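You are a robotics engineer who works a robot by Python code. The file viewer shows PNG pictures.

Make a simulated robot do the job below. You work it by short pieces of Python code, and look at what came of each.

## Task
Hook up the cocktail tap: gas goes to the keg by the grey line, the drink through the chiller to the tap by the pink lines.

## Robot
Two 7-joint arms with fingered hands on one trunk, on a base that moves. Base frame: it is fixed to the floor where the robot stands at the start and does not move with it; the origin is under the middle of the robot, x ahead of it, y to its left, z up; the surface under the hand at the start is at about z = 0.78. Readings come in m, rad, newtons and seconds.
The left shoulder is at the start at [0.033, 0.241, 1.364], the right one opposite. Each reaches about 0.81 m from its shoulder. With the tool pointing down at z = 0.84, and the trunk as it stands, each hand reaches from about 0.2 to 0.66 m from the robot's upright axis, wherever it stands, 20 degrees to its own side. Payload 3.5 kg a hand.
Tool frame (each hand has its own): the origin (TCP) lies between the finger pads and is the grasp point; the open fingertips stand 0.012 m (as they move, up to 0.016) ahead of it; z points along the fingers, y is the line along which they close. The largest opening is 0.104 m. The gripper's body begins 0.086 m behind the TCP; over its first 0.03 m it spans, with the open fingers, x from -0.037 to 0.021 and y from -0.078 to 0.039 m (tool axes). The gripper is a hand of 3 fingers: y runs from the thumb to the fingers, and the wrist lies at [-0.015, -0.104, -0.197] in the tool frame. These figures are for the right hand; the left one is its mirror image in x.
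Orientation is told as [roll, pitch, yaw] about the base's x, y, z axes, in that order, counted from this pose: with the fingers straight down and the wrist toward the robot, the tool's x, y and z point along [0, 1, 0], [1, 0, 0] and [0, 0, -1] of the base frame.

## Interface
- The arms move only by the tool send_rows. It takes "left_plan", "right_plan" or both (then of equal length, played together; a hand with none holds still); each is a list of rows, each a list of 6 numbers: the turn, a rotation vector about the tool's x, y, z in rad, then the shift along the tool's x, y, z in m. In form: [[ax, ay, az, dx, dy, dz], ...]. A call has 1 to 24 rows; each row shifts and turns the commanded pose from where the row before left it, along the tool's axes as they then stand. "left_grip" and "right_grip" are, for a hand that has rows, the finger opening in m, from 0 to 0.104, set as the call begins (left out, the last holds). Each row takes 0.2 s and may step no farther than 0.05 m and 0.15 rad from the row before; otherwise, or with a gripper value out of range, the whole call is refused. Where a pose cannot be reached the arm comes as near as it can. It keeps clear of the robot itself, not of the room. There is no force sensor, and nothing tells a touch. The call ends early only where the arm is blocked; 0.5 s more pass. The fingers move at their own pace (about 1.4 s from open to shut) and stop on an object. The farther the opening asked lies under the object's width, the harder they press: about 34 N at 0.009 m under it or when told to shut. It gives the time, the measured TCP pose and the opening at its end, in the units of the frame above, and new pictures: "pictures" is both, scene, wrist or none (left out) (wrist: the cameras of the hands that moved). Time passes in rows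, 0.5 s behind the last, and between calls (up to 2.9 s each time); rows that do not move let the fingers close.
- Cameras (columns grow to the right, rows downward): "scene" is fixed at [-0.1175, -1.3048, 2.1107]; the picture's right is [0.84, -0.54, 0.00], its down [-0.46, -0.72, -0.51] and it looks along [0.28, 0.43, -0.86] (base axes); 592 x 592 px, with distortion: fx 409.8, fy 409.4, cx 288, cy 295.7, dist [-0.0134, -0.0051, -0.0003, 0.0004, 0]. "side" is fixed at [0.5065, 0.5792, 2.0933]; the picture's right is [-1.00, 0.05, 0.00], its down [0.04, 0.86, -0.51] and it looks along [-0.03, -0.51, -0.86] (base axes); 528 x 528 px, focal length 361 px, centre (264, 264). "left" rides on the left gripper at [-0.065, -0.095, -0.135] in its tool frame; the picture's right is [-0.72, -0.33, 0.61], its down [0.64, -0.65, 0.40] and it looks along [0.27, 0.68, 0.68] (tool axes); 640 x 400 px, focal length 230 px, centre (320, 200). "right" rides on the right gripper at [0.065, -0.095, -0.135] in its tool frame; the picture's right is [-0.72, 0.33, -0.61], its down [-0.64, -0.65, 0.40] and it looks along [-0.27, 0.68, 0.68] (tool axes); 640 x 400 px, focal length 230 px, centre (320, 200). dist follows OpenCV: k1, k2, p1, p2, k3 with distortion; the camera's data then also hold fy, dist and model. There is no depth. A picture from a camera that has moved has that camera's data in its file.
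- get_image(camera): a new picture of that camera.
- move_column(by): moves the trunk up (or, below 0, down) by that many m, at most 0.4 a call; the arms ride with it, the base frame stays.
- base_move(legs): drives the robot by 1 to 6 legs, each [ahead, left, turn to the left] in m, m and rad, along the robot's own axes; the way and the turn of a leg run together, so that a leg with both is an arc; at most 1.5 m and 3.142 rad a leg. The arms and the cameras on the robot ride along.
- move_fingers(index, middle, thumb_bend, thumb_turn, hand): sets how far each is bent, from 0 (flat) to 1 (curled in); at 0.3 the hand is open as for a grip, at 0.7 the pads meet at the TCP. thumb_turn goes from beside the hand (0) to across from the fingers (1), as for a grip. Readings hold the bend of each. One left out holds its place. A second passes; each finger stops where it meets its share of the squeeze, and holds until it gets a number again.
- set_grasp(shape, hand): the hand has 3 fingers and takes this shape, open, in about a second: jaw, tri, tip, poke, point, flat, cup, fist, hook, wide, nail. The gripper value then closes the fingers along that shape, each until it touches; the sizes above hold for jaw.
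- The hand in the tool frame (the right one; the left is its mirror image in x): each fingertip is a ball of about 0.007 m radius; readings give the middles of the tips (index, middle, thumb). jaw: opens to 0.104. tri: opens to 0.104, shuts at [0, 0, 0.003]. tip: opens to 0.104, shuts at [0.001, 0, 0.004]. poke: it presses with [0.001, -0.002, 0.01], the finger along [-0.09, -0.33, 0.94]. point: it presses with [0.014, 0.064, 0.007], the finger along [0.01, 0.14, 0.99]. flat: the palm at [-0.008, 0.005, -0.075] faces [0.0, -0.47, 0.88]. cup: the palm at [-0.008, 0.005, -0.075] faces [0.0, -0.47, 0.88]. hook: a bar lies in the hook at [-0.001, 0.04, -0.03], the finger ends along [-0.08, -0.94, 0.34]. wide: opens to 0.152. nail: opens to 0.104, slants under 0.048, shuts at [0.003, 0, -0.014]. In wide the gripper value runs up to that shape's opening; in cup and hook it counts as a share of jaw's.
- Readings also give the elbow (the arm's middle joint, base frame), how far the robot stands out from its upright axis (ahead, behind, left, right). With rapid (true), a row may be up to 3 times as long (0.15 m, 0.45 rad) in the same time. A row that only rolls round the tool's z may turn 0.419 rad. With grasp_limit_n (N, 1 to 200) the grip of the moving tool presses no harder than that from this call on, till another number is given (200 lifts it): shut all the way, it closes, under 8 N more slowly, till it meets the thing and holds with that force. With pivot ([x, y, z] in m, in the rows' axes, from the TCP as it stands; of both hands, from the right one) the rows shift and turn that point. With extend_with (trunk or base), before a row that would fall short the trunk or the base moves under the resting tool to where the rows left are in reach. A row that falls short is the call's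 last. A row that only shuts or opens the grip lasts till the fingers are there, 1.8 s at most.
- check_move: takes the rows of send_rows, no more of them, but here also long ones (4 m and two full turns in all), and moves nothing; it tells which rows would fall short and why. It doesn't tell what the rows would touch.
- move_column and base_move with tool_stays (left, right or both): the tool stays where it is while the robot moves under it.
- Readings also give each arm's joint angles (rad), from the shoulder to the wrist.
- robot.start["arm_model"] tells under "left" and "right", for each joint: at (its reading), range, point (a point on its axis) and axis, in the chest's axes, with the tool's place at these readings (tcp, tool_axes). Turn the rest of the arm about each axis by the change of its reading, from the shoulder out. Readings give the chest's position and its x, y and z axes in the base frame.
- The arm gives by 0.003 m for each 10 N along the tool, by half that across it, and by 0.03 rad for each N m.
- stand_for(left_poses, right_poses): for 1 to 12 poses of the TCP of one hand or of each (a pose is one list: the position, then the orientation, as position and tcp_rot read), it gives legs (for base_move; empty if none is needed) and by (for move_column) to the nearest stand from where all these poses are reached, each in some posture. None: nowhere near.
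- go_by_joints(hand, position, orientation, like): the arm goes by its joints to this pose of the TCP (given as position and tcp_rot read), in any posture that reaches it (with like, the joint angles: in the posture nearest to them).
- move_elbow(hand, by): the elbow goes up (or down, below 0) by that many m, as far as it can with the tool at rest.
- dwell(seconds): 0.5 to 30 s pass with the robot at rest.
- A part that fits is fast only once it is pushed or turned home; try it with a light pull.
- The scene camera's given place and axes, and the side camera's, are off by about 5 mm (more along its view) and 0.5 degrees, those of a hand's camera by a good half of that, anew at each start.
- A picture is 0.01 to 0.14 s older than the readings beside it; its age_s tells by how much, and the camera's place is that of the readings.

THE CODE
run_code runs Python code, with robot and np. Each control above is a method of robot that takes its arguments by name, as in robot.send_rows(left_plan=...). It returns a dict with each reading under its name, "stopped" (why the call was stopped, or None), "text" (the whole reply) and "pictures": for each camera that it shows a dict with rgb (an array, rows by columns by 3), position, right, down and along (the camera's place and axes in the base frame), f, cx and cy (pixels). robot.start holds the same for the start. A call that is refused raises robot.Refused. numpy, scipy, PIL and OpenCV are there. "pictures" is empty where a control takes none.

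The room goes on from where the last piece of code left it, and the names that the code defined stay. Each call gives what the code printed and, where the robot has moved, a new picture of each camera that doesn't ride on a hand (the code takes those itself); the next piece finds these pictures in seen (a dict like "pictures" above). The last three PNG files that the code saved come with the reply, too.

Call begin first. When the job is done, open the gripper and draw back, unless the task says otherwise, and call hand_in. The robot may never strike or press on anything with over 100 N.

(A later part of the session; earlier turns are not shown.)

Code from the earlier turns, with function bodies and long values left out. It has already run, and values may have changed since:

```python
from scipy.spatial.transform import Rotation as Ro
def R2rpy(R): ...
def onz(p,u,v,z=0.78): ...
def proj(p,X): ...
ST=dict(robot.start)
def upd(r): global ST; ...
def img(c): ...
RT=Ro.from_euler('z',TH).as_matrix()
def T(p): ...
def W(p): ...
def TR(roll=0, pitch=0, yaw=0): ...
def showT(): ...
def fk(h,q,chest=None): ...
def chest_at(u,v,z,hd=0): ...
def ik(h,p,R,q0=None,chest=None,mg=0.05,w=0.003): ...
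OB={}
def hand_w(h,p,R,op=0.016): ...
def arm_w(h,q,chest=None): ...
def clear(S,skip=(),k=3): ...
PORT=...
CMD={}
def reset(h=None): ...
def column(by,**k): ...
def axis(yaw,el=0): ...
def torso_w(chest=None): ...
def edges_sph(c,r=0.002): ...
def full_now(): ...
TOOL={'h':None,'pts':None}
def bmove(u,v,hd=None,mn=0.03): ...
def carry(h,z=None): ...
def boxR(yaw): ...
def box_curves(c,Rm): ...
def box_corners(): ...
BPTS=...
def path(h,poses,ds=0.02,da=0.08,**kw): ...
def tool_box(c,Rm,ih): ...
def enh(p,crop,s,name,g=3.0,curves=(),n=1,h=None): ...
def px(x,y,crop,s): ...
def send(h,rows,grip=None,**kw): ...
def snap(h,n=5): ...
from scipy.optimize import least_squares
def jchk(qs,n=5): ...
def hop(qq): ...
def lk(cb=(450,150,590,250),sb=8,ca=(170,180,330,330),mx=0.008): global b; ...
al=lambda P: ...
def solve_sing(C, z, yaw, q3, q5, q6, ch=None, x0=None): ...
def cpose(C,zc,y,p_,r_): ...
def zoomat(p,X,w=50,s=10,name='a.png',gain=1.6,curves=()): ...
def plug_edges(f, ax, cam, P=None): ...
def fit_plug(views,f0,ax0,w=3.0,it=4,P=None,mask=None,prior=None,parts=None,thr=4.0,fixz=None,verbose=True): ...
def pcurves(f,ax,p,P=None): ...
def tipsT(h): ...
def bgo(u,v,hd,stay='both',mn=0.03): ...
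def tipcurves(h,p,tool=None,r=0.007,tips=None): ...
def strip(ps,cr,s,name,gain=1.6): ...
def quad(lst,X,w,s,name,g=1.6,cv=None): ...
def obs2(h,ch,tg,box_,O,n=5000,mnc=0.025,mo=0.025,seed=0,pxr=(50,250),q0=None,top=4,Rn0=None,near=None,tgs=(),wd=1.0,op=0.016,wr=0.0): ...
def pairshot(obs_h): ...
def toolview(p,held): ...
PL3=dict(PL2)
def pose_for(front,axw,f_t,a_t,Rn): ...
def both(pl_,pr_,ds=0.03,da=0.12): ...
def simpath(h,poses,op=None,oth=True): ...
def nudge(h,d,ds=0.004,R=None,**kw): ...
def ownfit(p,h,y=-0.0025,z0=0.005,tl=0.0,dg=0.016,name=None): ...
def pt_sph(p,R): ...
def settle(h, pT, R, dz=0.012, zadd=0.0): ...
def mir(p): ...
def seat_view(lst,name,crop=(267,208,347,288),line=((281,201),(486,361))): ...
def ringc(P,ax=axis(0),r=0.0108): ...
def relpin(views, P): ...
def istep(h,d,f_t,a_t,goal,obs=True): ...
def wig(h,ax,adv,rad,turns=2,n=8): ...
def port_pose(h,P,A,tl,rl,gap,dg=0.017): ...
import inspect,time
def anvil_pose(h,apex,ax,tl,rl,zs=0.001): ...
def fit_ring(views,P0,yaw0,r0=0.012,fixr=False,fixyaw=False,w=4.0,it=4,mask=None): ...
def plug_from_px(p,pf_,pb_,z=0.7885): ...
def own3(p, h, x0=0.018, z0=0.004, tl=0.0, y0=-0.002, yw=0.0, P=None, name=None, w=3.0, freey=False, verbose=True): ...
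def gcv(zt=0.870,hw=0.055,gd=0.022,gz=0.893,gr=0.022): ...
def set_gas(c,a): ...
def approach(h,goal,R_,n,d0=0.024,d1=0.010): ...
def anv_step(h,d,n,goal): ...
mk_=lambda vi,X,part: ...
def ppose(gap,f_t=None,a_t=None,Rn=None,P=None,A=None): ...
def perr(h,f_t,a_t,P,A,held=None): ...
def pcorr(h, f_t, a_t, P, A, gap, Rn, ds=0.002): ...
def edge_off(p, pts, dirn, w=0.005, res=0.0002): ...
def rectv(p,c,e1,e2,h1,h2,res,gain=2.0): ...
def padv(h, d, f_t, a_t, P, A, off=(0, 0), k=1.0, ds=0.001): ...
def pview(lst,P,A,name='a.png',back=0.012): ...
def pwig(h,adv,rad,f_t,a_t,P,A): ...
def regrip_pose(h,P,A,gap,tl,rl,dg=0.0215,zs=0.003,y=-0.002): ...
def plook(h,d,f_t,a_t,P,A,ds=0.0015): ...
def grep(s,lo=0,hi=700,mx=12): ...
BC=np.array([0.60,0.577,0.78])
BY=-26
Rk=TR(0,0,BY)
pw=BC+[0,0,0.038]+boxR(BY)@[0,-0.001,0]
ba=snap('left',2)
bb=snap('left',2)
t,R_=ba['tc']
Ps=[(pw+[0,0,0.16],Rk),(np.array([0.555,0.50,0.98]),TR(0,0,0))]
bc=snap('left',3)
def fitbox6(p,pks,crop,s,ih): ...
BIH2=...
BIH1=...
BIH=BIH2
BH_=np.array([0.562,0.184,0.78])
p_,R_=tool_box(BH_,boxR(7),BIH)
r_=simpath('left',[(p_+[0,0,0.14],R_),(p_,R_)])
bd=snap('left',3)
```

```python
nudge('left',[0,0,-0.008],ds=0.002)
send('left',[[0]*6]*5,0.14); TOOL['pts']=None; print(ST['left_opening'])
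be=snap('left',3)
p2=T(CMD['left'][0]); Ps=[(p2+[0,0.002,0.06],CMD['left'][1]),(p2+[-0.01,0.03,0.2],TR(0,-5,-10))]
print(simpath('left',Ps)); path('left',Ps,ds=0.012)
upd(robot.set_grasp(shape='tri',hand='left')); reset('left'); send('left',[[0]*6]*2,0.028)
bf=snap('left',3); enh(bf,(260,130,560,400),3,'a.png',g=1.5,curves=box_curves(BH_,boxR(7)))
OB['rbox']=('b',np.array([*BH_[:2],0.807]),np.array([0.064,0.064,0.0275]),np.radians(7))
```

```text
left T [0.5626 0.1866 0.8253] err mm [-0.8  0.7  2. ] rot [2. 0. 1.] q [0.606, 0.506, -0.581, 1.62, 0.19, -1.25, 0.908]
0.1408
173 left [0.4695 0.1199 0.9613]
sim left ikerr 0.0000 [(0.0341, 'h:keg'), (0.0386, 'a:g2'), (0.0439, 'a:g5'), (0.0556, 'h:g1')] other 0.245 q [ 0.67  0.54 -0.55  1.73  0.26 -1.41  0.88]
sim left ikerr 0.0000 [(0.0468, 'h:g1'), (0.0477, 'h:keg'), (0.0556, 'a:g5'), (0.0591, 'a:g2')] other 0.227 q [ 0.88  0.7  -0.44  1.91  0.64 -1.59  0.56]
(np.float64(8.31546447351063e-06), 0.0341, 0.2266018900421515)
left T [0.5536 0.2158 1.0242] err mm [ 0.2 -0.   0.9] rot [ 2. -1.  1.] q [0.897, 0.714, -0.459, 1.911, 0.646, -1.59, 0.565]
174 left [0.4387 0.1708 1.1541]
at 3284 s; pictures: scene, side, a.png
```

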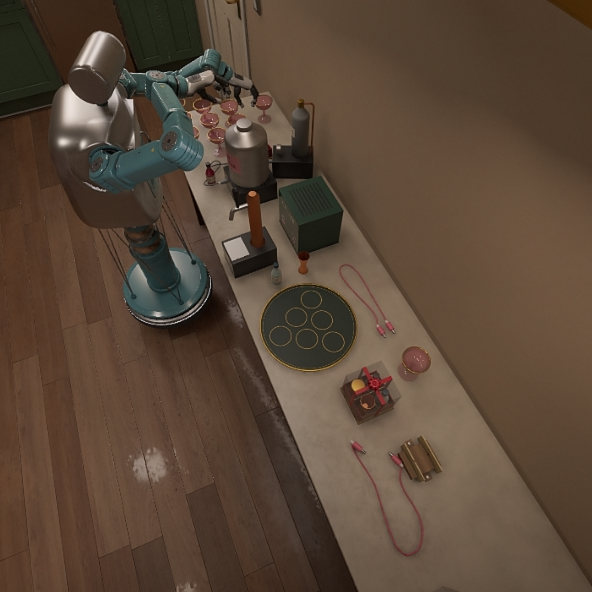

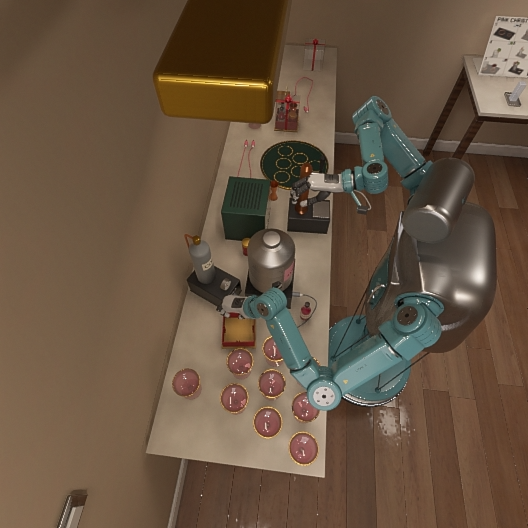

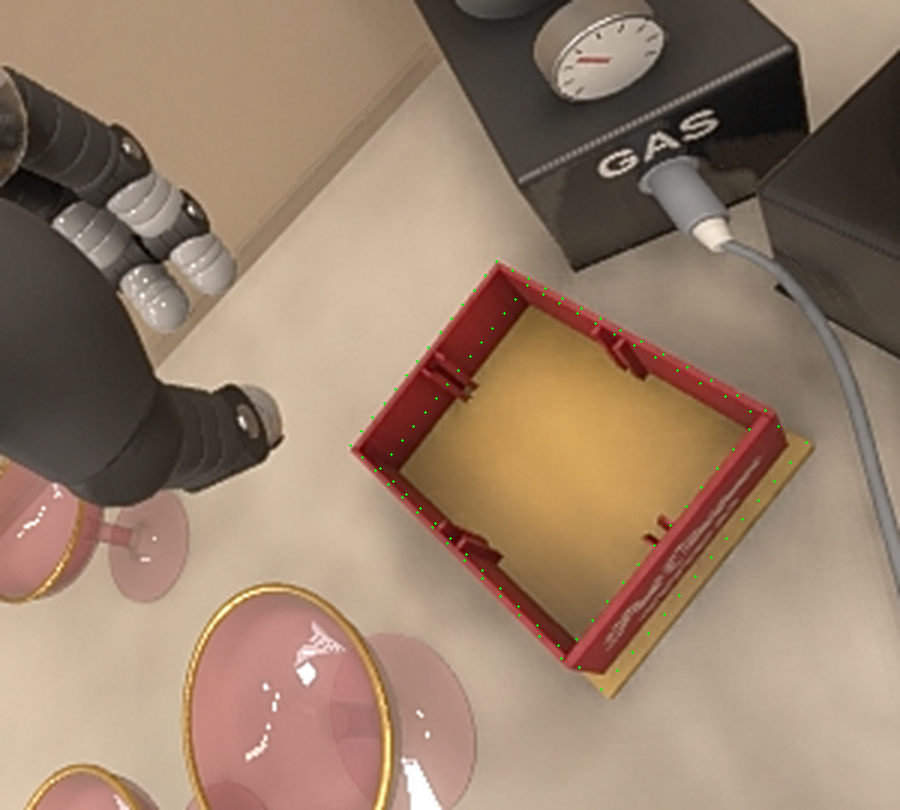

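```python
print(PORT); print({k:OB[k] for k in ('chil','tapb','tower','jigger','sbottle','jar','tray','rib','gift','pink2')})
PORT['cout']=np.array([0.5074,-0.385,0.83])
for nm in ('kdrink','cin','cout','tap'):
    for h in ('left','right'):
        o=[]
        for rl_ in (-30,-15,0,15,30):
            p_,R_=regrip_pose(h,np.array(PORT[nm]),axis(0),0.006,13,rl_,dg=0.0185,zs=0.003)
            cl=clear(hand_w(h,W(p_),R_,0.011),k=3); o.append('%d: '%rl_+' '.join('%s %.0f'%(n,d*1000) for d,n in cl[:2]))
        print(nm,h,' | '.join(o))
```

```text
{'kgas': array([0.3741, 0.0227, 0.8294]), 'kdrink': array([ 0.3738, -0.0736,  0.8295]), 'cin': array([ 0.5074, -0.2842,  0.8298]), 'cout': [0.504, -0.385, 0.83], 'tap': array([ 0.2424, -0.3781,  0.8293])}
{'chil': ('b', array([ 0.598 , -0.3325,  0.875 ]), array([0.092 , 0.0925, 0.095 ]), np.float64(0.0)), 'tapb': ('b', array([ 0.332, -0.379,  0.825]), array([0.09 , 0.055, 0.045]), np.float64(0.0)), 'tower': ('c', array([ 0.372 , -0.379 ,  0.9575]), 0.023, 0.1775), 'jigger': ('c', array([ 0.505, -0.495,  0.825]), 0.022, 0.044999999999999984), 'sbottle': ('c', array([ 0.39  , -0.5   ,  0.8325]), 0.017, 0.05249999999999999), 'jar': ('c', array([ 0.556, -0.176,  0.828]), 0.021, 0.04799999999999999), 'tray': ('c', array([ 0.425 , -0.72  ,  0.7875]), 0.18, 0.007500000000000007), 'rib': ('b', array([ 0.54 , -1.27 ,  0.805]), array([0.06 , 0.06 , 0.025]), np.float64(0.0)), 'gift': ('b', array([ 0.49, -1.04,  0.85]), array([0.07, 0.07, 0.07]), np.float64(0.0)), 'pink2': ('b', array([ 0.42 , -1.33 ,  0.795]), array([0.08 , 0.19 , 0.015]), 0.0)}
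kdrink left -30: kegb 6 keg 27 | -15: kegb 6 keg 14 | 0: kegb 6 keg 14 | 15: kegb 6 keg 17 | 30: bottle -1 kegb 6
kdrink right -30: kegb 6 keg 14 | -15: kegb 6 keg 14 | 0: kegb 6 keg 14 | 15: kegb 6 keg 15 | 30: kegb 6 keg 17
cin left -30: chil 5 tapb 22 | -15: chil 5 tapb 27 | 0: chil 5 keg 28 | 15: keg -19 chil 5 | 30: keg -56 kegn -24
cin right -30: chil 5 tower 25 | -15: tower -13 chil 5 | 0: tower -35 chil 5 | 15: tower -14 chil 5 | 30: tapb -7 chil 5
cout left -30: tower -27 chil 5 | -15: chil 5 tower 10 | 0: chil 5 tapb 30 | 15: chil 5 tapb 30 | 30: chil 5 tapb 26
cout right -30: tower -17 chil 5 | -15: chil 5 tower 22 | 0: chil 5 tapb 30 | 15: chil 5 sbottle 14 | 30: sbottle -9 chil 5
tap left -30: tapb 6 table 33 | -15: tapb 6 table 36 | 0: tapb 6 table 40 | 15: tapb 6 table 38 | 30: tapb 6 table 35
tap right -30: tapb 6 table 33 | -15: tapb 6 table 36 | 0: tapb 6 table 40 | 15: tapb 6 table 38 | 30: tapb 6 table 35
at 3284 s; pictures: none, as the robot has not moved
```

```python
PORT['cout']=np.array([0.5074,-0.381,0.83]); OB['tapb']=('b',np.array([0.332,-0.379,0.8275]),np.array([0.09,0.055,0.0475]),0.0)
SEEDS=[[0.6,0.6,-0.5,1.5,1.4,-1.2,-1.0],[1.5,1.0,-1.9,1.4,-0.5,0.9,1.1],[1.6,0.2,-1.7,1.4,0.0,0.3,1.4]]
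def stands(h,p_,R_,us,vs,hds,czs,top=6,op=0.011):
    out=[]; wl_=np.array([0.015*(1 if h=='left' else -1),-0.104,-0.197]); w_=W(p_)+R_@wl_
    for u_ in us:
      for v_ in vs:
        for hd_ in hds:
          for cz in czs:
            ch_=chest_at(u_,v_,cz,hd_); d=np.linalg.norm(w_-fk(h,[0]*7,ch_)[2][1])
            if not 0.36<d<0.545: continue
            tc=clear(np.vstack([torso_w(ch_),[[*W([u_,v_,0.1]),0.243]]]))[0][0]
            if tc<0.045: continue
            for s in SEEDS:
                q,e=ik(h,W(p_),R_,s,ch_,mg=0.2)
                if e<0.001: out.append((clear(arm_w(h,q,ch_))[0],(u_,v_,hd_,cz),round(d,3),q.round(2).tolist()))
    out.sort(key=lambda x:-x[0][0])
    for o in out[:top]: print('  ',o)
    return out
t0=time.time()
for nm,h,rl_,vs,hds in (('cin','left',-10,(-0.3,-0.4,-0.5),(0,-20)),('cin','right',-30,(0.0,-0.1,0.1),(0,20)),('cout','right',3,(-0.25,-0.35,-0.45),(0,20,40)),('cout','left',10,(-0.3,-0.4,-0.5),(0,-20))):
    p_,R_=regrip_pose(h,np.array(PORT[nm]),axis(0),0.006,14,rl_,dg=0.0185); print(nm,h,rl_)
    stands(h,p_,R_,(-0.03,),vs,hds,(1.25,1.33),top=4)
print(time.time()-t0)
```

```text
cin left -10
   ((0.0076, 'chil'), (-0.03, -0.3, 0, 1.25), np.float64(0.495), [0.82, 0.17, -0.9, 1.32, 0.84, -1.2, -0.91])
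   ((0.0076, 'chil'), (-0.03, -0.4, 0, 1.25), np.float64(0.472), [0.75, 0.4, -0.8, 1.45, 0.98, -1.23, -1.04])
   ((0.0076, 'chil'), (-0.03, -0.4, 0, 1.33), np.float64(0.526), [0.7, 0.29, -0.84, 1.09, 1.01, -1.02, -1.26])
   ((0.0076, 'chil'), (-0.03, -0.5, 0, 1.25), np.float64(0.47), [0.69, 0.6, -0.7, 1.46, 1.14, -1.23, -1.23])
cin right -30
   ((0.0097, 'chil'), (-0.03, 0.1, 0, 1.33), np.float64(0.534), [0.71, 0.63, -0.8, 1.02, 1.02, -1.1, -1.55])
   ((0.0095, 'chil'), (-0.03, 0.1, 0, 1.33), np.float64(0.534), [1.41, 0.63, -2.37, 1.02, -0.99, 0.49, 1.58])
   ((0.0095, 'chil'), (-0.03, 0.1, 0, 1.33), np.float64(0.534), [1.41, 0.63, -2.37, 1.02, -0.99, 0.49, 1.58])
   ((0.0007, 'spout'), (-0.03, 0.1, 20, 1.33), np.float64(0.48), [1.41, 1.2, -2.37, 1.4, -1.39, 0.35, 1.9])
cout right 3
   ((0.0133, 'chil'), (-0.03, -0.25, 0, 1.33), np.float64(0.534), [0.63, 0.33, -0.68, 1.03, 1.29, -1.01, -1.56])
   ((0.0133, 'chil'), (-0.03, -0.25, 0, 1.33), np.float64(0.534), [1.21, 0.46, -2.0, 1.02, -0.52, 0.45, 1.25])
   ((0.0133, 'chil'), (-0.03, -0.35, 0, 1.33), np.float64(0.543), [0.69, 0.14, -0.78, 0.95, 1.16, -0.91, -1.41])
   ((0.0133, 'chil'), (-0.03, -0.35, 0, 1.33), np.float64(0.543), [1.24, 0.21, -2.1, 0.95, -0.51, 0.34, 1.41])
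cout left 10
   ((0.0015, 'chil'), (-0.03, -0.5, 0, 1.33), np.float64(0.543), [0.62, 0.29, -0.59, 0.95, 1.4, -1.02, -1.71])
   ((0.0014, 'chil'), (-0.03, -0.3, 0, 1.25), np.float64(0.52), [0.76, 0.02, -0.82, 1.14, 1.04, -0.93, -1.1])
   ((0.0014, 'chil'), (-0.03, -0.3, 0, 1.25), np.float64(0.52), [1.5, 0.06, -2.24, 1.14, -0.14, 0.17, 1.38])
   ((0.0014, 'chil'), (-0.03, -0.3, -20, 1.33), np.float64(0.506), [0.47, 0.33, -0.64, 1.24, 1.08, -0.73, -1.13])
20.055797815322876
at 3284 s; pictures: none, as the robot has not moved
```

```python
def stands(h,p_,R_,us,vs,hds,czs,top=6,skip=('chil',)):
    out=[]; wl_=np.array([0.015*(1 if h=='left' else -1),-0.104,-0.197]); w_=W(p_)+R_@wl_
    for u_ in us:
      for v_ in vs:
        for hd_ in hds:
          for cz in czs:
            ch_=chest_at(u_,v_,cz,hd_); d=np.linalg.norm(w_-fk(h,[0]*7,ch_)[2][1])
            if not 0.36<d<0.545: continue
            tc=clear(np.vstack([torso_w(ch_),[[*W([u_,v_,0.1]),0.243]]]))[0][0]
            if tc<0.045: continue
            for s in SEEDS[:2]:
                q,e=ik(h,W(p_),R_,s,ch_,mg=0.2)
                if e<0.001: out.append((clear(arm_w(h,q,ch_),skip=skip,k=2),(u_,v_,hd_,cz),round(float(d),3),q.round(2).tolist()))
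    out.sort(key=lambda x:-x[0][0][0])
    for o in out[:top]: print('  ',o)
    return out
for nm,h,rl_,vs,hds in (('cin','left',-8,(-0.3,-0.4,-0.5),(0,-20)),('cin','right',-30,(0.0,0.1,0.2),(0,20)),('cout','right',3,(-0.25,-0.35,-0.45),(0,20,40)),('cout','left',10,(-0.3,-0.4,-0.5),(0,-20))):
    p_,R_=regrip_pose(h,np.array(PORT[nm]),axis(0),0.006,14,rl_,dg=0.0185); print(nm,h,rl_)
    stands(h,p_,R_,(-0.05,),vs,hds,(1.24,1.31),top=6)
```

```text
cin left -8
   ([(0.0528, 'keg'), (0.0858, 'kegn')], (-0.05, -0.5, 0, 1.31), 0.529, [0.72, 0.45, -0.71, 1.06, 1.2, -1.1, -1.5])
   ([(0.0464, 'keg'), (0.0794, 'kegn')], (-0.05, -0.5, 0, 1.24), 0.484, [0.75, 0.57, -0.68, 1.38, 1.19, -1.24, -1.29])
   ([(0.0438, 'keg'), (0.0755, 'kegn')], (-0.05, -0.5, 0, 1.31), 0.529, [1.38, 0.53, -2.17, 1.06, -0.65, 0.49, 1.4])
   ([(0.0416, 'keg'), (0.0746, 'kegn')], (-0.05, -0.4, 0, 1.31), 0.53, [0.75, 0.28, -0.81, 1.06, 1.06, -1.05, -1.3])
   ([(0.04, 'keg'), (0.073, 'kegn')], (-0.05, -0.5, -20, 1.31), 0.467, [0.22, 0.9, -0.42, 1.48, 1.33, -0.93, -1.31])
   ([(0.0348, 'keg'), (0.0638, 'kegn')], (-0.05, -0.5, 0, 1.24), 0.484, [1.7, 0.62, -2.34, 1.38, -0.69, 0.43, 1.58])
cin right -30
   ([(0.0433, 'tower'), (0.0543, 'spout')], (-0.05, 0.2, 20, 1.31), 0.524, [1.31, 1.29, -2.23, 1.1, -0.81, 0.52, 1.17])
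   ([(0.0398, 'tower'), (0.0499, 'spout')], (-0.05, 0.2, 0, 1.24), 0.53, [0.84, 0.83, -0.67, 1.05, 1.15, -1.29, -1.73])
   ([(0.0388, 'tower'), (0.0493, 'spout')], (-0.05, 0.2, 20, 1.31), 0.524, [0.11, 1.15, -0.36, 1.1, 1.46, -0.94, -1.76])
   ([(0.0373, 'tower'), (0.047, 'spout')], (-0.05, 0.2, 0, 1.24), 0.53, [1.63, 0.88, -2.28, 1.05, -0.99, 0.73, 1.36])
   ([(0.0347, 'tower'), (0.042, 'spout')], (-0.05, 0.2, 20, 1.24), 0.486, [-0.18, 1.13, 0.21, 1.37, 1.31, -1.19, -1.67])
   ([(0.0309, 'tower'), (0.0333, 'spout')], (-0.05, 0.2, 20, 1.24), 0.486, [1.45, 1.53, -2.01, 1.37, -1.26, 0.71, 1.46])
cout right 3
   ([(0.0508, 'tower'), (0.071, 'tapb')], (-0.05, -0.25, 40, 1.31), 0.431, [0.73, 1.47, -1.68, 1.67, 0.49, 0.19, 0.25])
   ([(0.0508, 'tower'), (0.0708, 'tapb')], (-0.05, -0.35, 20, 1.24), 0.424, [1.25, 0.96, -1.73, 1.71, -1.75, 0.39, 2.57])
   ([(0.0505, 'tower'), (0.0706, 'tapb')], (-0.05, -0.25, 20, 1.24), 0.421, [1.69, 1.1, -2.37, 1.72, -0.58, 0.19, 1.45])
   ([(0.0504, 'tower'), (0.0706, 'tapb')], (-0.05, -0.25, 0, 1.24), 0.489, [1.57, 0.56, -2.18, 1.35, -0.55, 0.39, 1.48])
   ([(0.0504, 'tower'), (0.0706, 'tapb')], (-0.05, -0.25, 20, 1.31), 0.472, [1.24, 1.0, -2.03, 1.45, -0.45, 0.24, 1.22])
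   ([(0.0504, 'tower'), (0.0706, 'tapb')], (-0.05, -0.35, 0, 1.24), 0.498, [1.62, 0.28, -2.29, 1.29, -0.42, 0.25, 1.58])
cout left 10
   ([(0.06, 'tower'), (0.0647, 'keg')], (-0.05, -0.4, 0, 1.24), 0.503, [0.74, 0.23, -0.72, 1.26, 1.2, -1.04, -1.22])
   ([(0.06, 'tower'), (0.0649, 'tapb')], (-0.05, -0.5, 0, 1.24), 0.496, [0.69, 0.42, -0.6, 1.31, 1.35, -1.13, -1.38])
   ([(0.06, 'tower'), (0.0649, 'tapb')], (-0.05, -0.5, 0, 1.31), 0.545, [1.17, 0.45, -1.86, 0.93, -0.44, 0.58, 1.13])
   ([(0.06, 'tower'), (0.0649, 'tapb')], (-0.05, -0.5, -20, 1.24), 0.43, [0.19, 0.81, -0.23, 1.68, 1.46, -0.97, -1.26])
   ([(0.06, 'tower'), (0.0649, 'tapb')], (-0.05, -0.5, -20, 1.31), 0.482, [0.22, 0.68, -0.31, 1.39, 1.49, -0.92, -1.5])
   ([(0.0599, 'tower'), (0.0649, 'tapb')], (-0.05, -0.5, 0, 1.31), 0.545, [0.68, 0.29, -0.59, 0.93, 1.4, -1.05, -1.68])
at 3284 s; pictures: none, as the robot has not moved
```

```python
path('left',[(np.array([0.50,0.22,1.10]),TR(0,-10,-10))],ds=0.03)
column(0.10)
bmove(-0.33,0.035,None); bmove(-0.33,0.035,0)
upd(robot.set_grasp(shape='tri',hand='right')); reset('right'); send('right',[[0]*6]*2,0.028)
carry('left'); carry('right')
bmove(-0.29,-1.20,None); showT()
```

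```text
left T [0.5028 0.2199 1.1003] err mm [ 2.8 -0.1  0.3] rot [-4.  2.  4.] q [0.949, 0.777, -0.356, 2.173, 0.738, -1.787, 0.672]
chest [-0.0293  0.0355  1.3152] None
bchk [(0.0961, 'spout'), (0.1866, 'keg'), (0.1894, 'tower')]
base [-0.3241  0.0327] -9.9
bchk [(0.2549, 'spout'), (0.2581, 'keg'), (0.2694, 'kegn')]
bchk [(0.256, 'spout'), (0.2985, 'g2'), (0.3133, 'g5')]
base [-0.3342  0.0376] -0.6
gj left [ 0.2   0.22 -0.17  2.26  0.11 -1.45  0.2 ] 0.0000
joint path (0.1732, 'g2')
None
gj right [ 0.19  0.21 -0.17  2.26  0.09 -1.46  0.21] 0.0000
joint path (0.1997, 'keg')
None
bchk [(0.0497, 't2'), (0.0744, 'spout'), (0.1512, 'tower')]
base [-0.3048 -1.1724] -2.5
left T [ 0.1746 -0.99    1.0373] rpy [ -0.2 -15.1  -7.3] open 0.0292 q [0.202, 0.222, -0.173, 2.255, 0.11, -1.45, 0.213] elb [-0.1778 -0.8739  1.0267]
right T [ 0.1562 -1.3905  1.0361] rpy [ -0.2 -15.    2.5] open 0.0277 q [0.194, 0.215, -0.173, 2.264, 0.091, -1.456, 0.209] elb [-0.2044 -1.4767  1.0277]
base (array([-0.3048, -1.1724]), -0.043999999999999984) chest [-0.282  -1.1719  1.3164] t 3305.9
at 3306 s; pictures: scene, side
```

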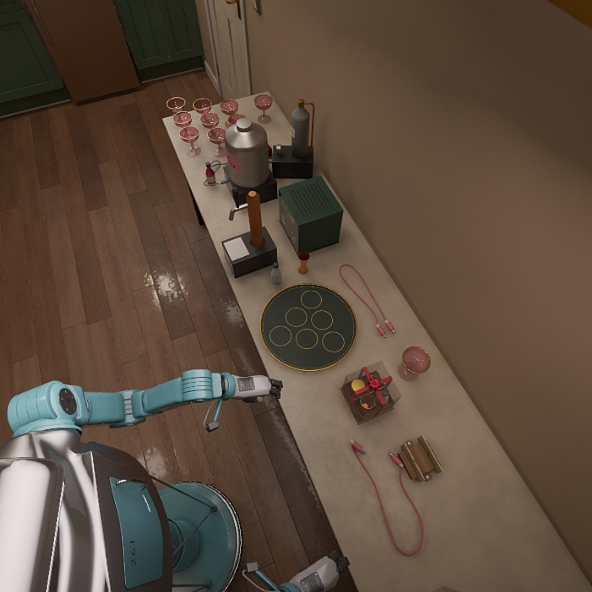

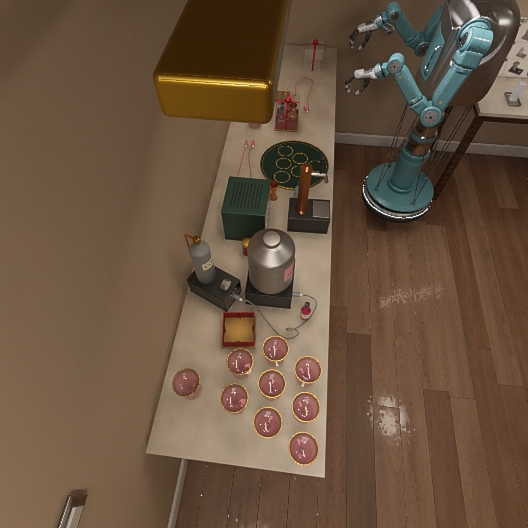

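```python
bmove(-0.10,-1.22,0)
Ps=[(np.array([0.43,-1.11,0.99]),TR(0,-10,-20))]
print(simpath('left',Ps)); path('left',Ps,ds=0.03)
Pr=[(np.array([0.47,-1.36,0.92]),TR(0,-10,15))]
print(simpath('right',Pr)); path('right',Pr,ds=0.03)
pl=snap('left'); pr=snap('right')
enh(pl,(280,80,640,400),2.8,'a.png',g=1.5); enh(pr,(0,80,360,400),2.8,'b.png',g=1.5)
```

```text
bchk [(0.0404, 't2'), (0.2446, 'gift'), (0.2474, 'cover')]
bchk [(0.043, 't2'), (0.1149, 'gift'), (0.1868, 'cover')]
base [-0.1053 -1.224 ] 0.5
sim left ikerr 0.0000 [(0.0556, 'h:gift'), (0.1687, 'h:pink2'), (0.177, 'a:gift'), (0.1773, 'h:rib')] other 0.196 q [ 0.42  0.13 -0.33  1.83  0.22 -1.3   0.06]
(np.float64(1.1793512224557676e-05), 0.0556, 0.19603783081660128)
left T [ 0.4281 -1.1115  0.9927] err mm [-1.9 -1.5  2.7] rot [-0.  2.  6.] q [0.475, 0.225, -0.44, 1.829, 0.267, -1.29, 0.188]
sim right ikerr 0.0000 [(0.0846, 'h:rib'), (0.0949, 'h:pink2'), (0.1249, 'h:table'), (0.1766, 'a:cover')] other 0.158 q [ 0.44  0.11 -0.31  1.52  0.18 -1.03  0.06]
(np.float64(1.435968759118342e-05), 0.0846, 0.1578216698589199)
right T [ 0.4679 -1.3583  0.9246] err mm [-2.1  1.7  4.6] rot [-2.  1. -4.] q [0.483, 0.215, -0.44, 1.538, 0.216, -1.031, 0.204]
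175 left [ 0.2971 -1.1299  1.1125]
176 right [ 0.3351 -1.3242  1.0462]
at 3312 s; pictures: scene, side, a.png, b.png
```

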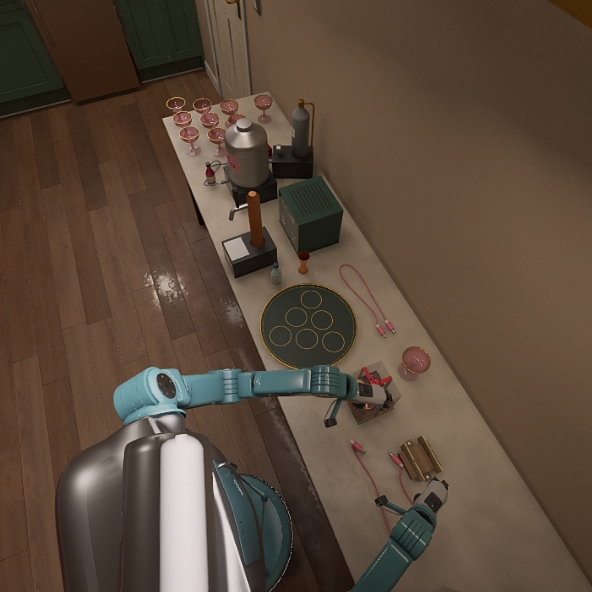

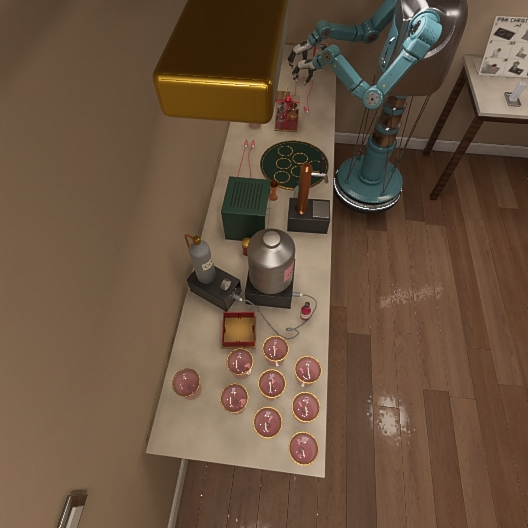

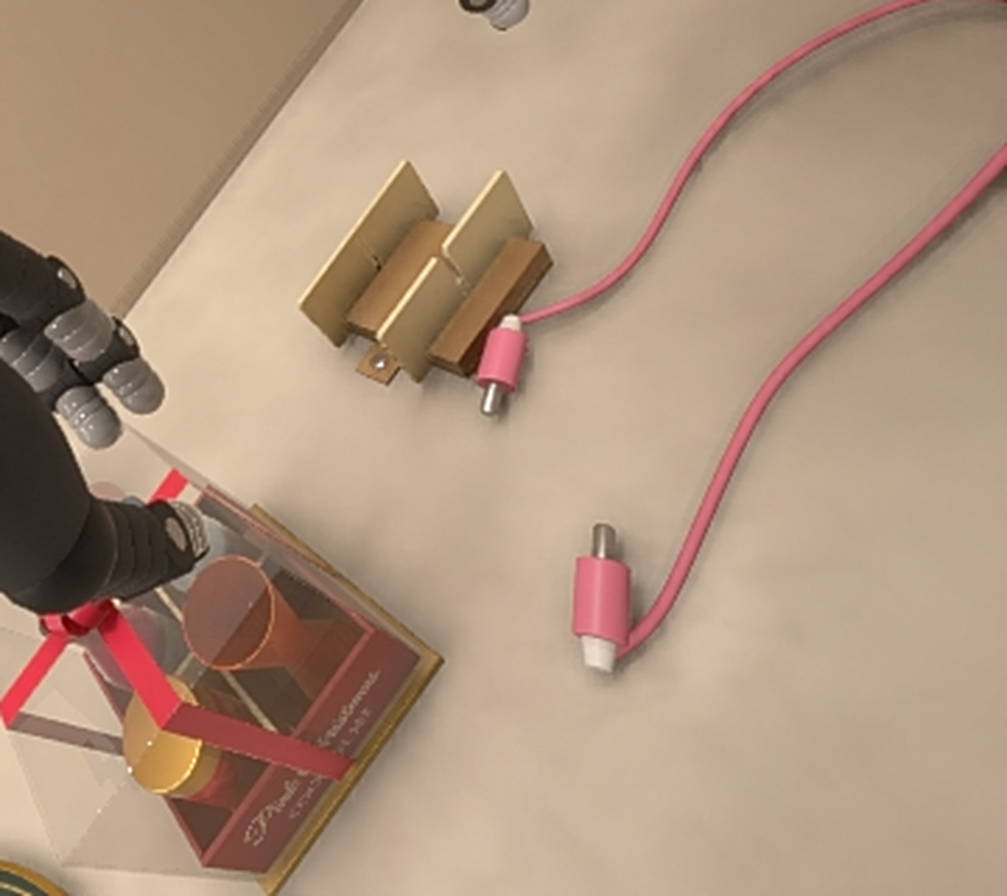

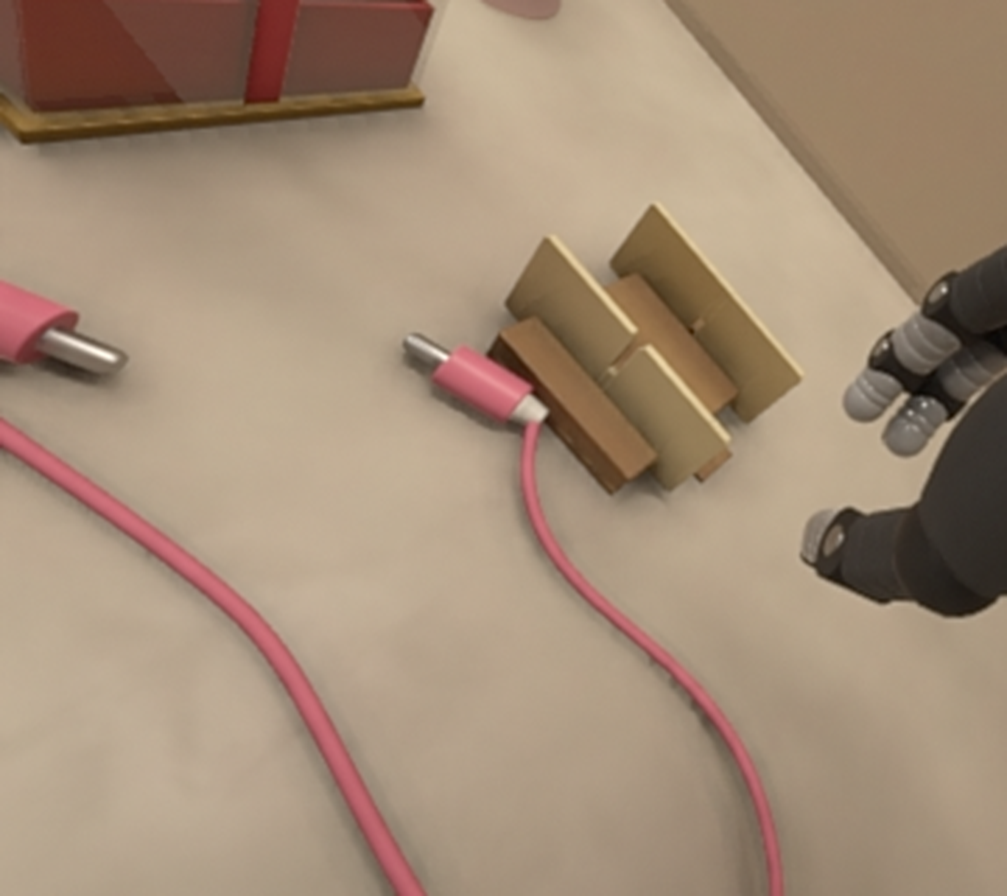

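```python
PLp=dict(PL3); PLp['rp']=0.004
cl=(280,80,640,400); crr=(0,80,360,400)
f1,a1=plug_from_px(pl,px(602,566,cl,2.8),px(600,630,cl,2.8)); f1,a1=fit_flat([pl],f1,a1,P=PLp,fixz=0.7885)
hose=[T(onz(pl,*px(x,y,cl,2.8),0.783)) for x,y in [(622,650),(655,615),(685,565),(715,495),(750,415),(790,360),(870,288),(1000,152)]]; print(np.array(hose).round(3))
m1=np.array([-a1[1],a1[0],0]); print([(round((h_-f1)@a1,3),round((h_-f1)@m1,3)) for h_ in hose[:5]])
print('plate',[T(onz(pl,*px(x,y,cl,2.8),0.785)).round(4) for x,y in [(443,658),(256,505),(268,893)]],[T(onz(pr,*px(x,y,crr,2.8),0.78)).round(4) for x,y in [(22,142),(424,104)]])
zoomat(pl,f1-0.01*a1,50,8,'a.png',1.5,pcurves(f1,a1,pl,PLp))
enh(pl,(270,200,450,400),5,'b.png',g=1.8)
```

```text
plug front [ 0.3949 -1.1822  0.7885] yaw -64.8 el 0.0 n 51 mad 0.33
[[ 0.376 -1.157  0.783]
 [ 0.374 -1.175  0.783]
 [ 0.376 -1.198  0.783]
 [ 0.381 -1.229  0.783]
 [ 0.386 -1.265  0.783]
 [ 0.386 -1.293  0.783]
 [ 0.379 -1.332  0.783]
 [ 0.371 -1.401  0.783]]
[(np.float64(-0.031), np.float64(-0.006)), (np.float64(-0.015), np.float64(-0.016)), (np.float64(0.006), np.float64(-0.024)), (np.float64(0.036), np.float64(-0.033)), (np.float64(0.072), np.float64(-0.043))]
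plate [array([ 0.4228, -1.1105,  0.785 ]), array([ 0.5517, -1.1093,  0.785 ]), array([ 0.4241, -0.9813,  0.785 ])] [array([ 0.4234, -1.1091,  0.78  ]), array([ 0.5527, -1.1079,  0.78  ])]
a.png (444, 239, 544, 339) 8
at 3312 s; pictures: a.png, b.png
```

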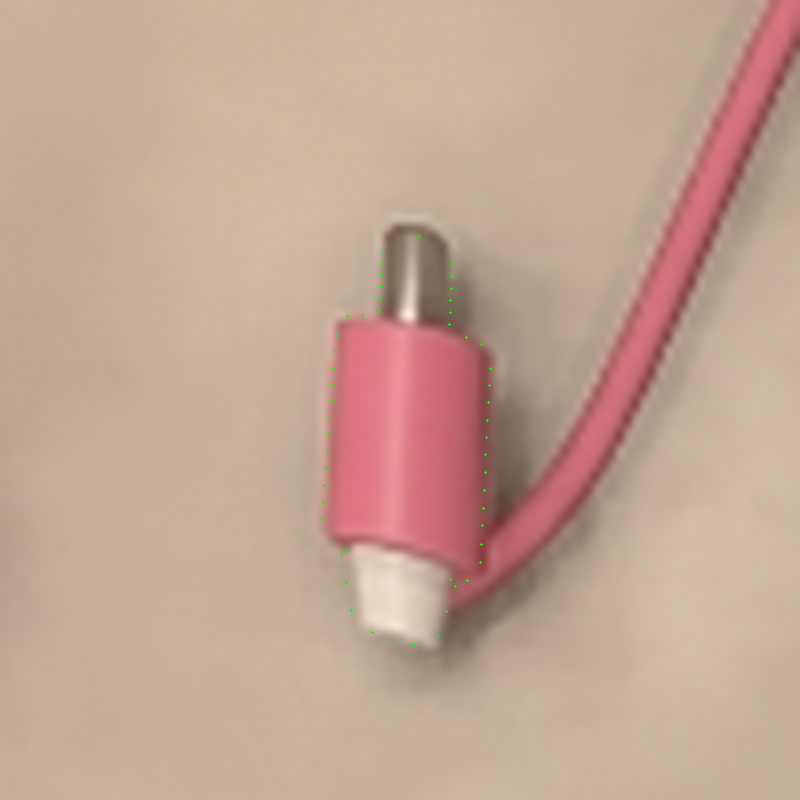

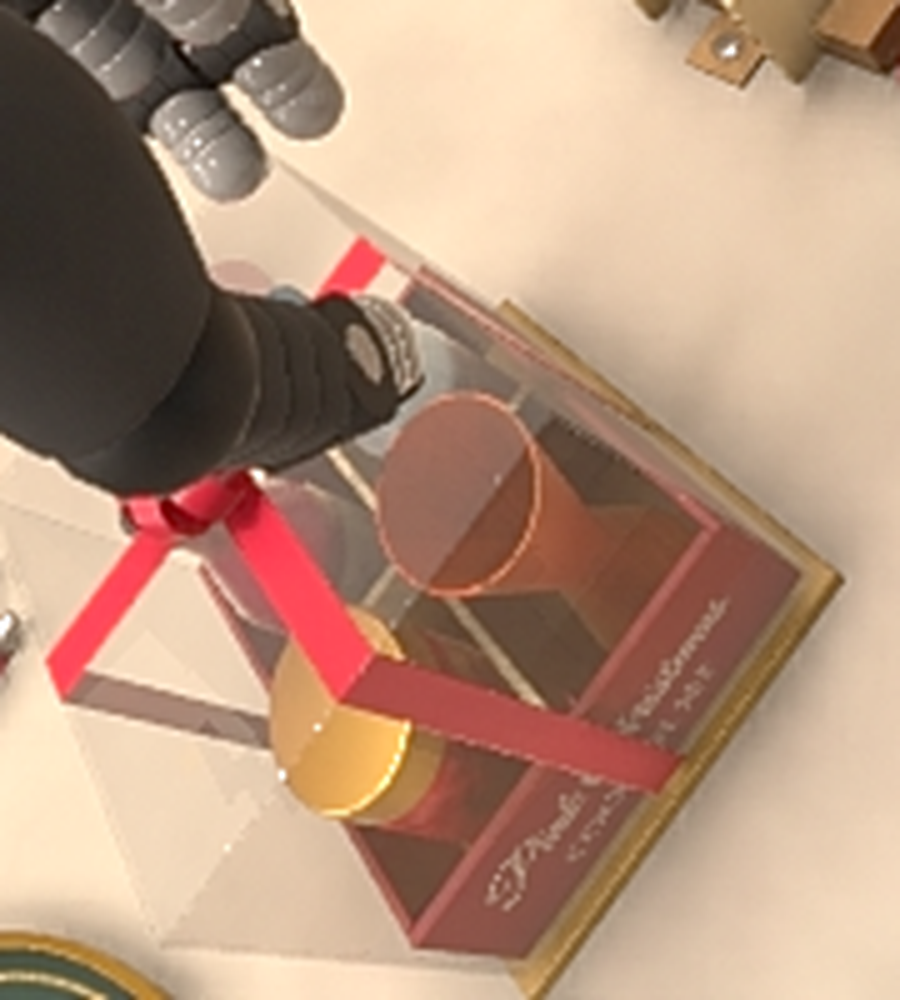

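```python
OB['gift']=('b',np.array([0.488,-1.045,0.85]),np.array([0.064,0.064,0.072]),0.0); del OB['pink2']
for z_ in (0.90,0.91,0.92,0.93): print(z_,T(onz(pl,*px(355,678,(270,200,450,400),5),z_)).round(4),T(onz(pl,*px(374,246,(270,200,450,400),5),z_)).round(4))
path('left',[(np.array([0.36,-0.98,1.05]),TR(0,-10,-20))],ds=0.03)
upd(robot.set_grasp(shape='point',hand='right')); reset('right'); print(ST['right_fingertips'])
tipP=np.array([0.0138,0.064,-0.001]); Rs=TR(0,-8,20)
def tp(x,y,z): return np.array([x,y,z])-T(Rs@tipP)
print(simpath('right',[(tp(0.403,-1.24,0.83),Rs),(tp(0.403,-1.24,0.80),Rs),(tp(0.30,-1.19,0.80),Rs)],op=0.03))
settle('right',tp(0.403,-1.24,0.7885),Rs,dz=0.015)
s0=snap('right',2); print(ST['right_fingertips'])
path('right',[(T(CMD['right'][0])+d,CMD['right'][1]) for d in ([-0.05,0.01,0],[-0.10,0.04,0])],ds=0.008)
s1=snap('right',2)
nudge('right',[0.005,0,0.06],ds=0.012); s2=snap('right',2)
strip([s0,s1,s2],(60,40,400,330),2.2,'a.png')
```

```text
0.9 [ 0.4376 -1.0383  0.9   ] [ 0.5048 -1.1058  0.9   ]
0.91 [ 0.431  -1.0426  0.91  ] [ 0.495  -1.1069  0.91  ]
0.92 [ 0.4244 -1.047   0.92  ] [ 0.4853 -1.1081  0.92  ]
0.93 [ 0.4178 -1.0513  0.93  ] [ 0.4755 -1.1092  0.93  ]
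left T [ 0.3569 -0.981   1.0505] err mm [-3.1 -1.   0.5] rot [-3. -2. -3.] q [0.279, 0.56, -0.101, 2.199, 0.646, -1.426, 0.12]
[[0.0135, 0.0639, 0.0003], [-0.0096, -0.0067, -0.0536], [0.0194, 0.0317, -0.0257]]
sim right ikerr 0.0000 [(0.0255, 'h:table'), (0.0485, 'h:apron'), (0.0561, 'h:rib'), (0.137, 'a:table')] other 0.282 q [ 0.16  0.11 -0.58  1.59 -0.07 -0.85  0.31]
sim right ikerr 0.0000 [(-0.0045, 'h:table'), (0.0185, 'h:apron'), (0.0824, 'h:rib'), (0.107, 'a:table')] other 0.291 q [ 0.16  0.1  -0.58  1.47 -0.09 -0.75  0.32]
sim right ikerr 0.0000 [(-0.0045, 'h:table'), (0.0185, 'h:apron'), (0.107, 'a:table'), (0.1167, 'h:rib')] other 0.281 q [-0.13  0.01 -0.64  1.67 -0.39 -0.78  0.42]
(np.float64(1.3008662335940188e-05), -0.0045, 0.2811844932022911)
right T [ 0.3493 -1.2742  0.7914] err mm [ 1.   0.4 -2.2] rot [ 5. -2. -4.] q [0.206, 0.159, -0.672, 1.47, -0.091, -0.749, 0.443]
 e [ 1.2  0.1 -3.1] [ 4. -3. -2.]
right T [ 0.3488 -1.2738  0.7796] err mm [ 1.7  0.9 -2.1] rot [-1. -3.  2.] q [0.213, 0.148, -0.675, 1.419, -0.098, -0.716, 0.442]
 at [0.6 0.7 0.8] z 0.779410492361854
177 right [ 0.2169 -1.2513  0.9052]
[[0.0137, 0.0635, 0.0001], [-0.0103, -0.0071, -0.0574], [0.0179, 0.0315, -0.0275]]
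right T [ 0.2468 -1.2333  0.7785] err mm [-0.3  1.4 -3.2] rot [-1. -3.  2.] q [-0.068, 0.098, -0.716, 1.642, -0.387, -0.775, 0.546]
178 right [ 0.1161 -1.2103  0.9034]
right T [ 0.2544 -1.2345  0.8389] err mm [ 2.3  0.1 -2.8] rot [-1. -3.  2.] q [0.033, 0.202, -0.834, 1.857, -0.302, -1.018, 0.607]
179 right [ 0.1221 -1.2121  0.9635]
at 3327 s; pictures: scene, side, a.png
```

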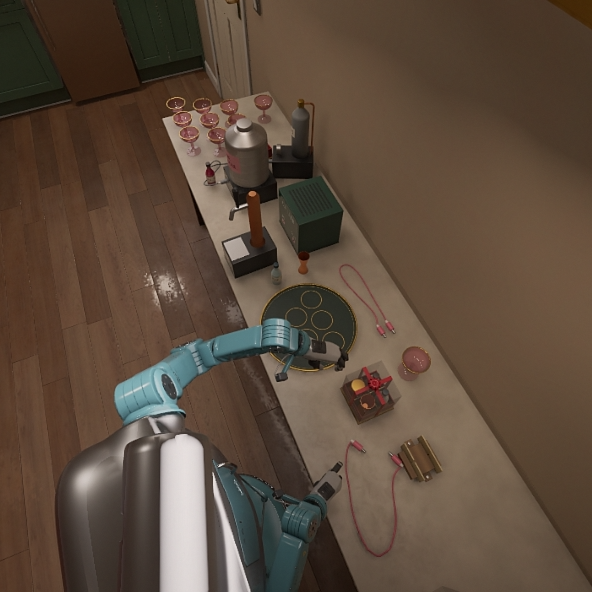

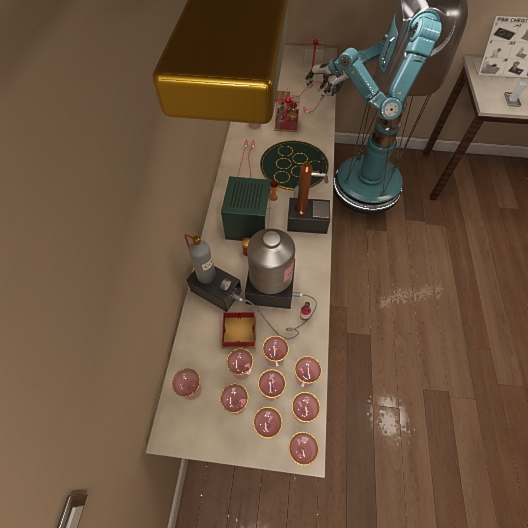

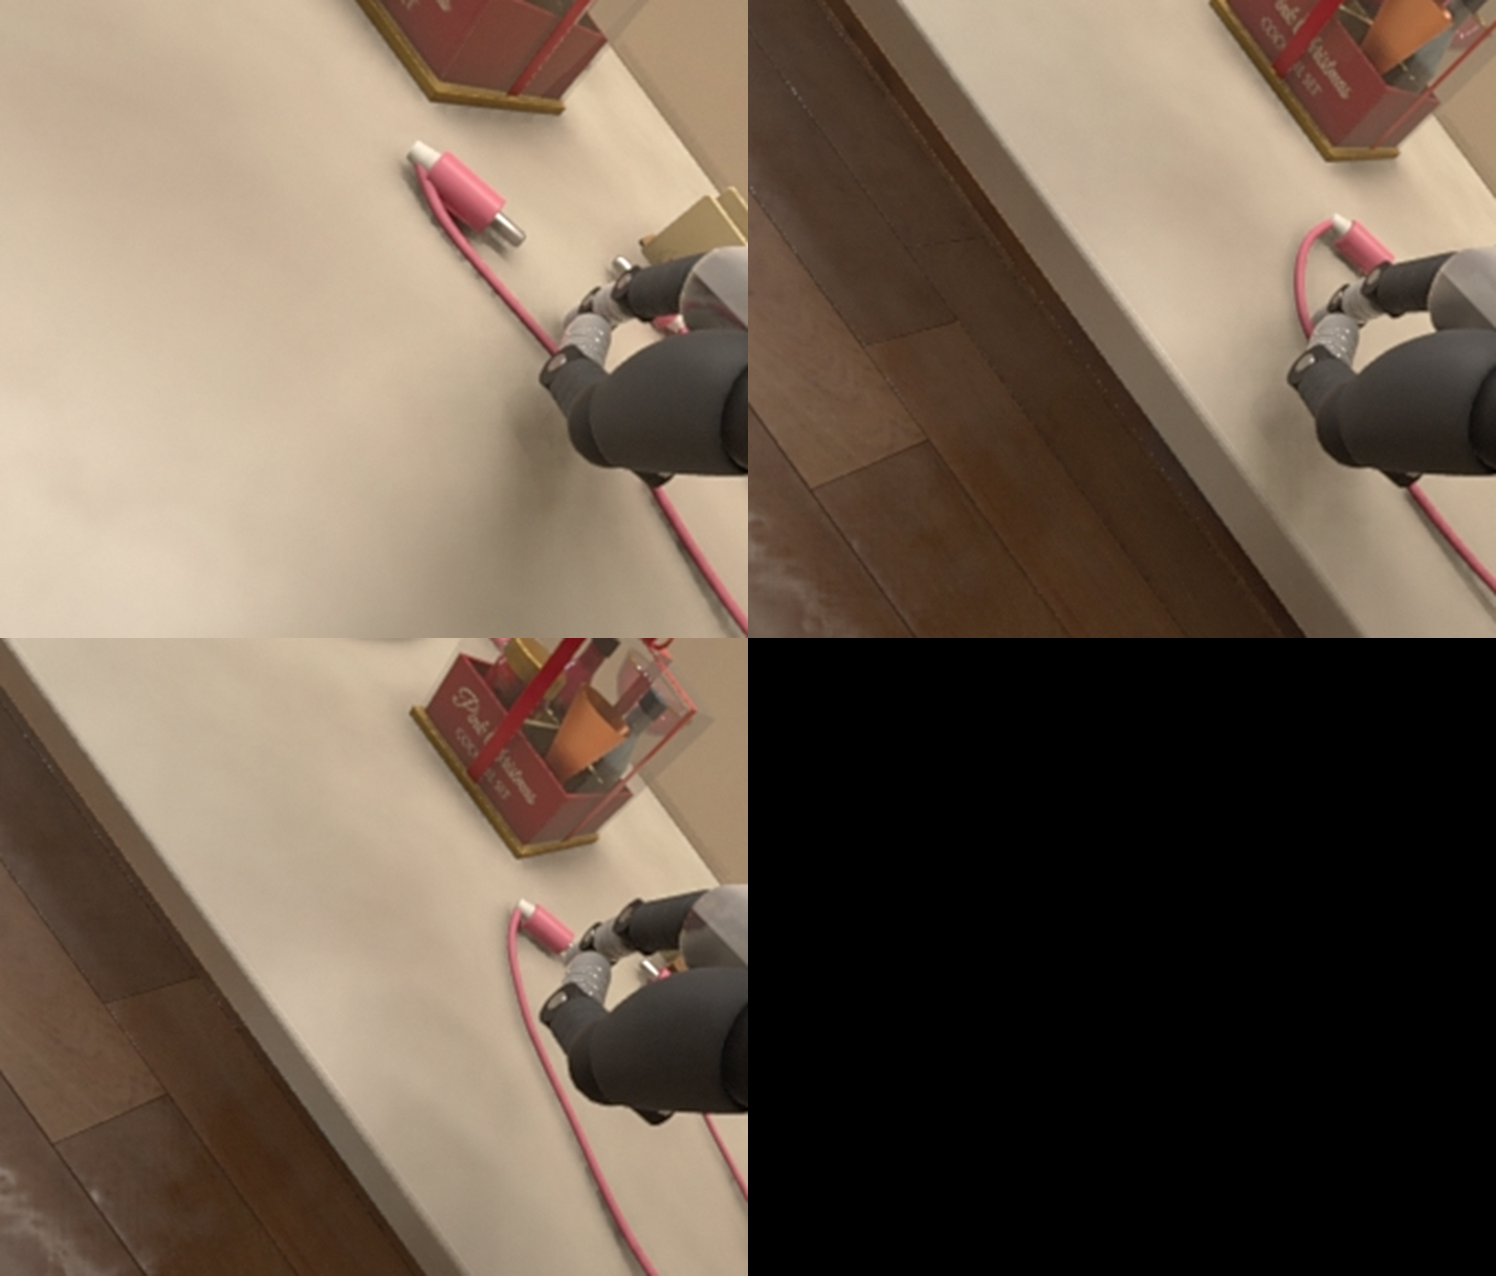

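```python
path('right',[(np.array([0.42,-1.24,0.88]),TR(0,-5,20))],ds=0.025)
upd(robot.set_grasp(shape='tri',hand='right')); reset('right'); send('right',[[0]*6]*3,0.028)
pr=snap('right'); f1n,a1n=fit_flat([pr],f1,a1,P=PLp,fixz=0.7885,w=5,it=6)
cr=zoomat(pr,f1-0.012*a1,60,7,'a.png',1.5,pcurves(f1n,a1n,pr,PLp))
```

```text
right T [ 0.4215 -1.239   0.8788] err mm [ 1.5  1.  -1.2] rot [ 2. -3.  5.] q [0.503, 0.075, -0.705, 1.417, 0.077, -1.023, 0.393]
180 right [ 0.2949 -1.2163  1.0104]
plug front [ 0.3953 -1.1808  0.7885] yaw -69.0 el 0.0 n 51 mad 0.34
a.png (128, 176, 248, 296) 7
at 3333 s; pictures: scene, side, a.png
```

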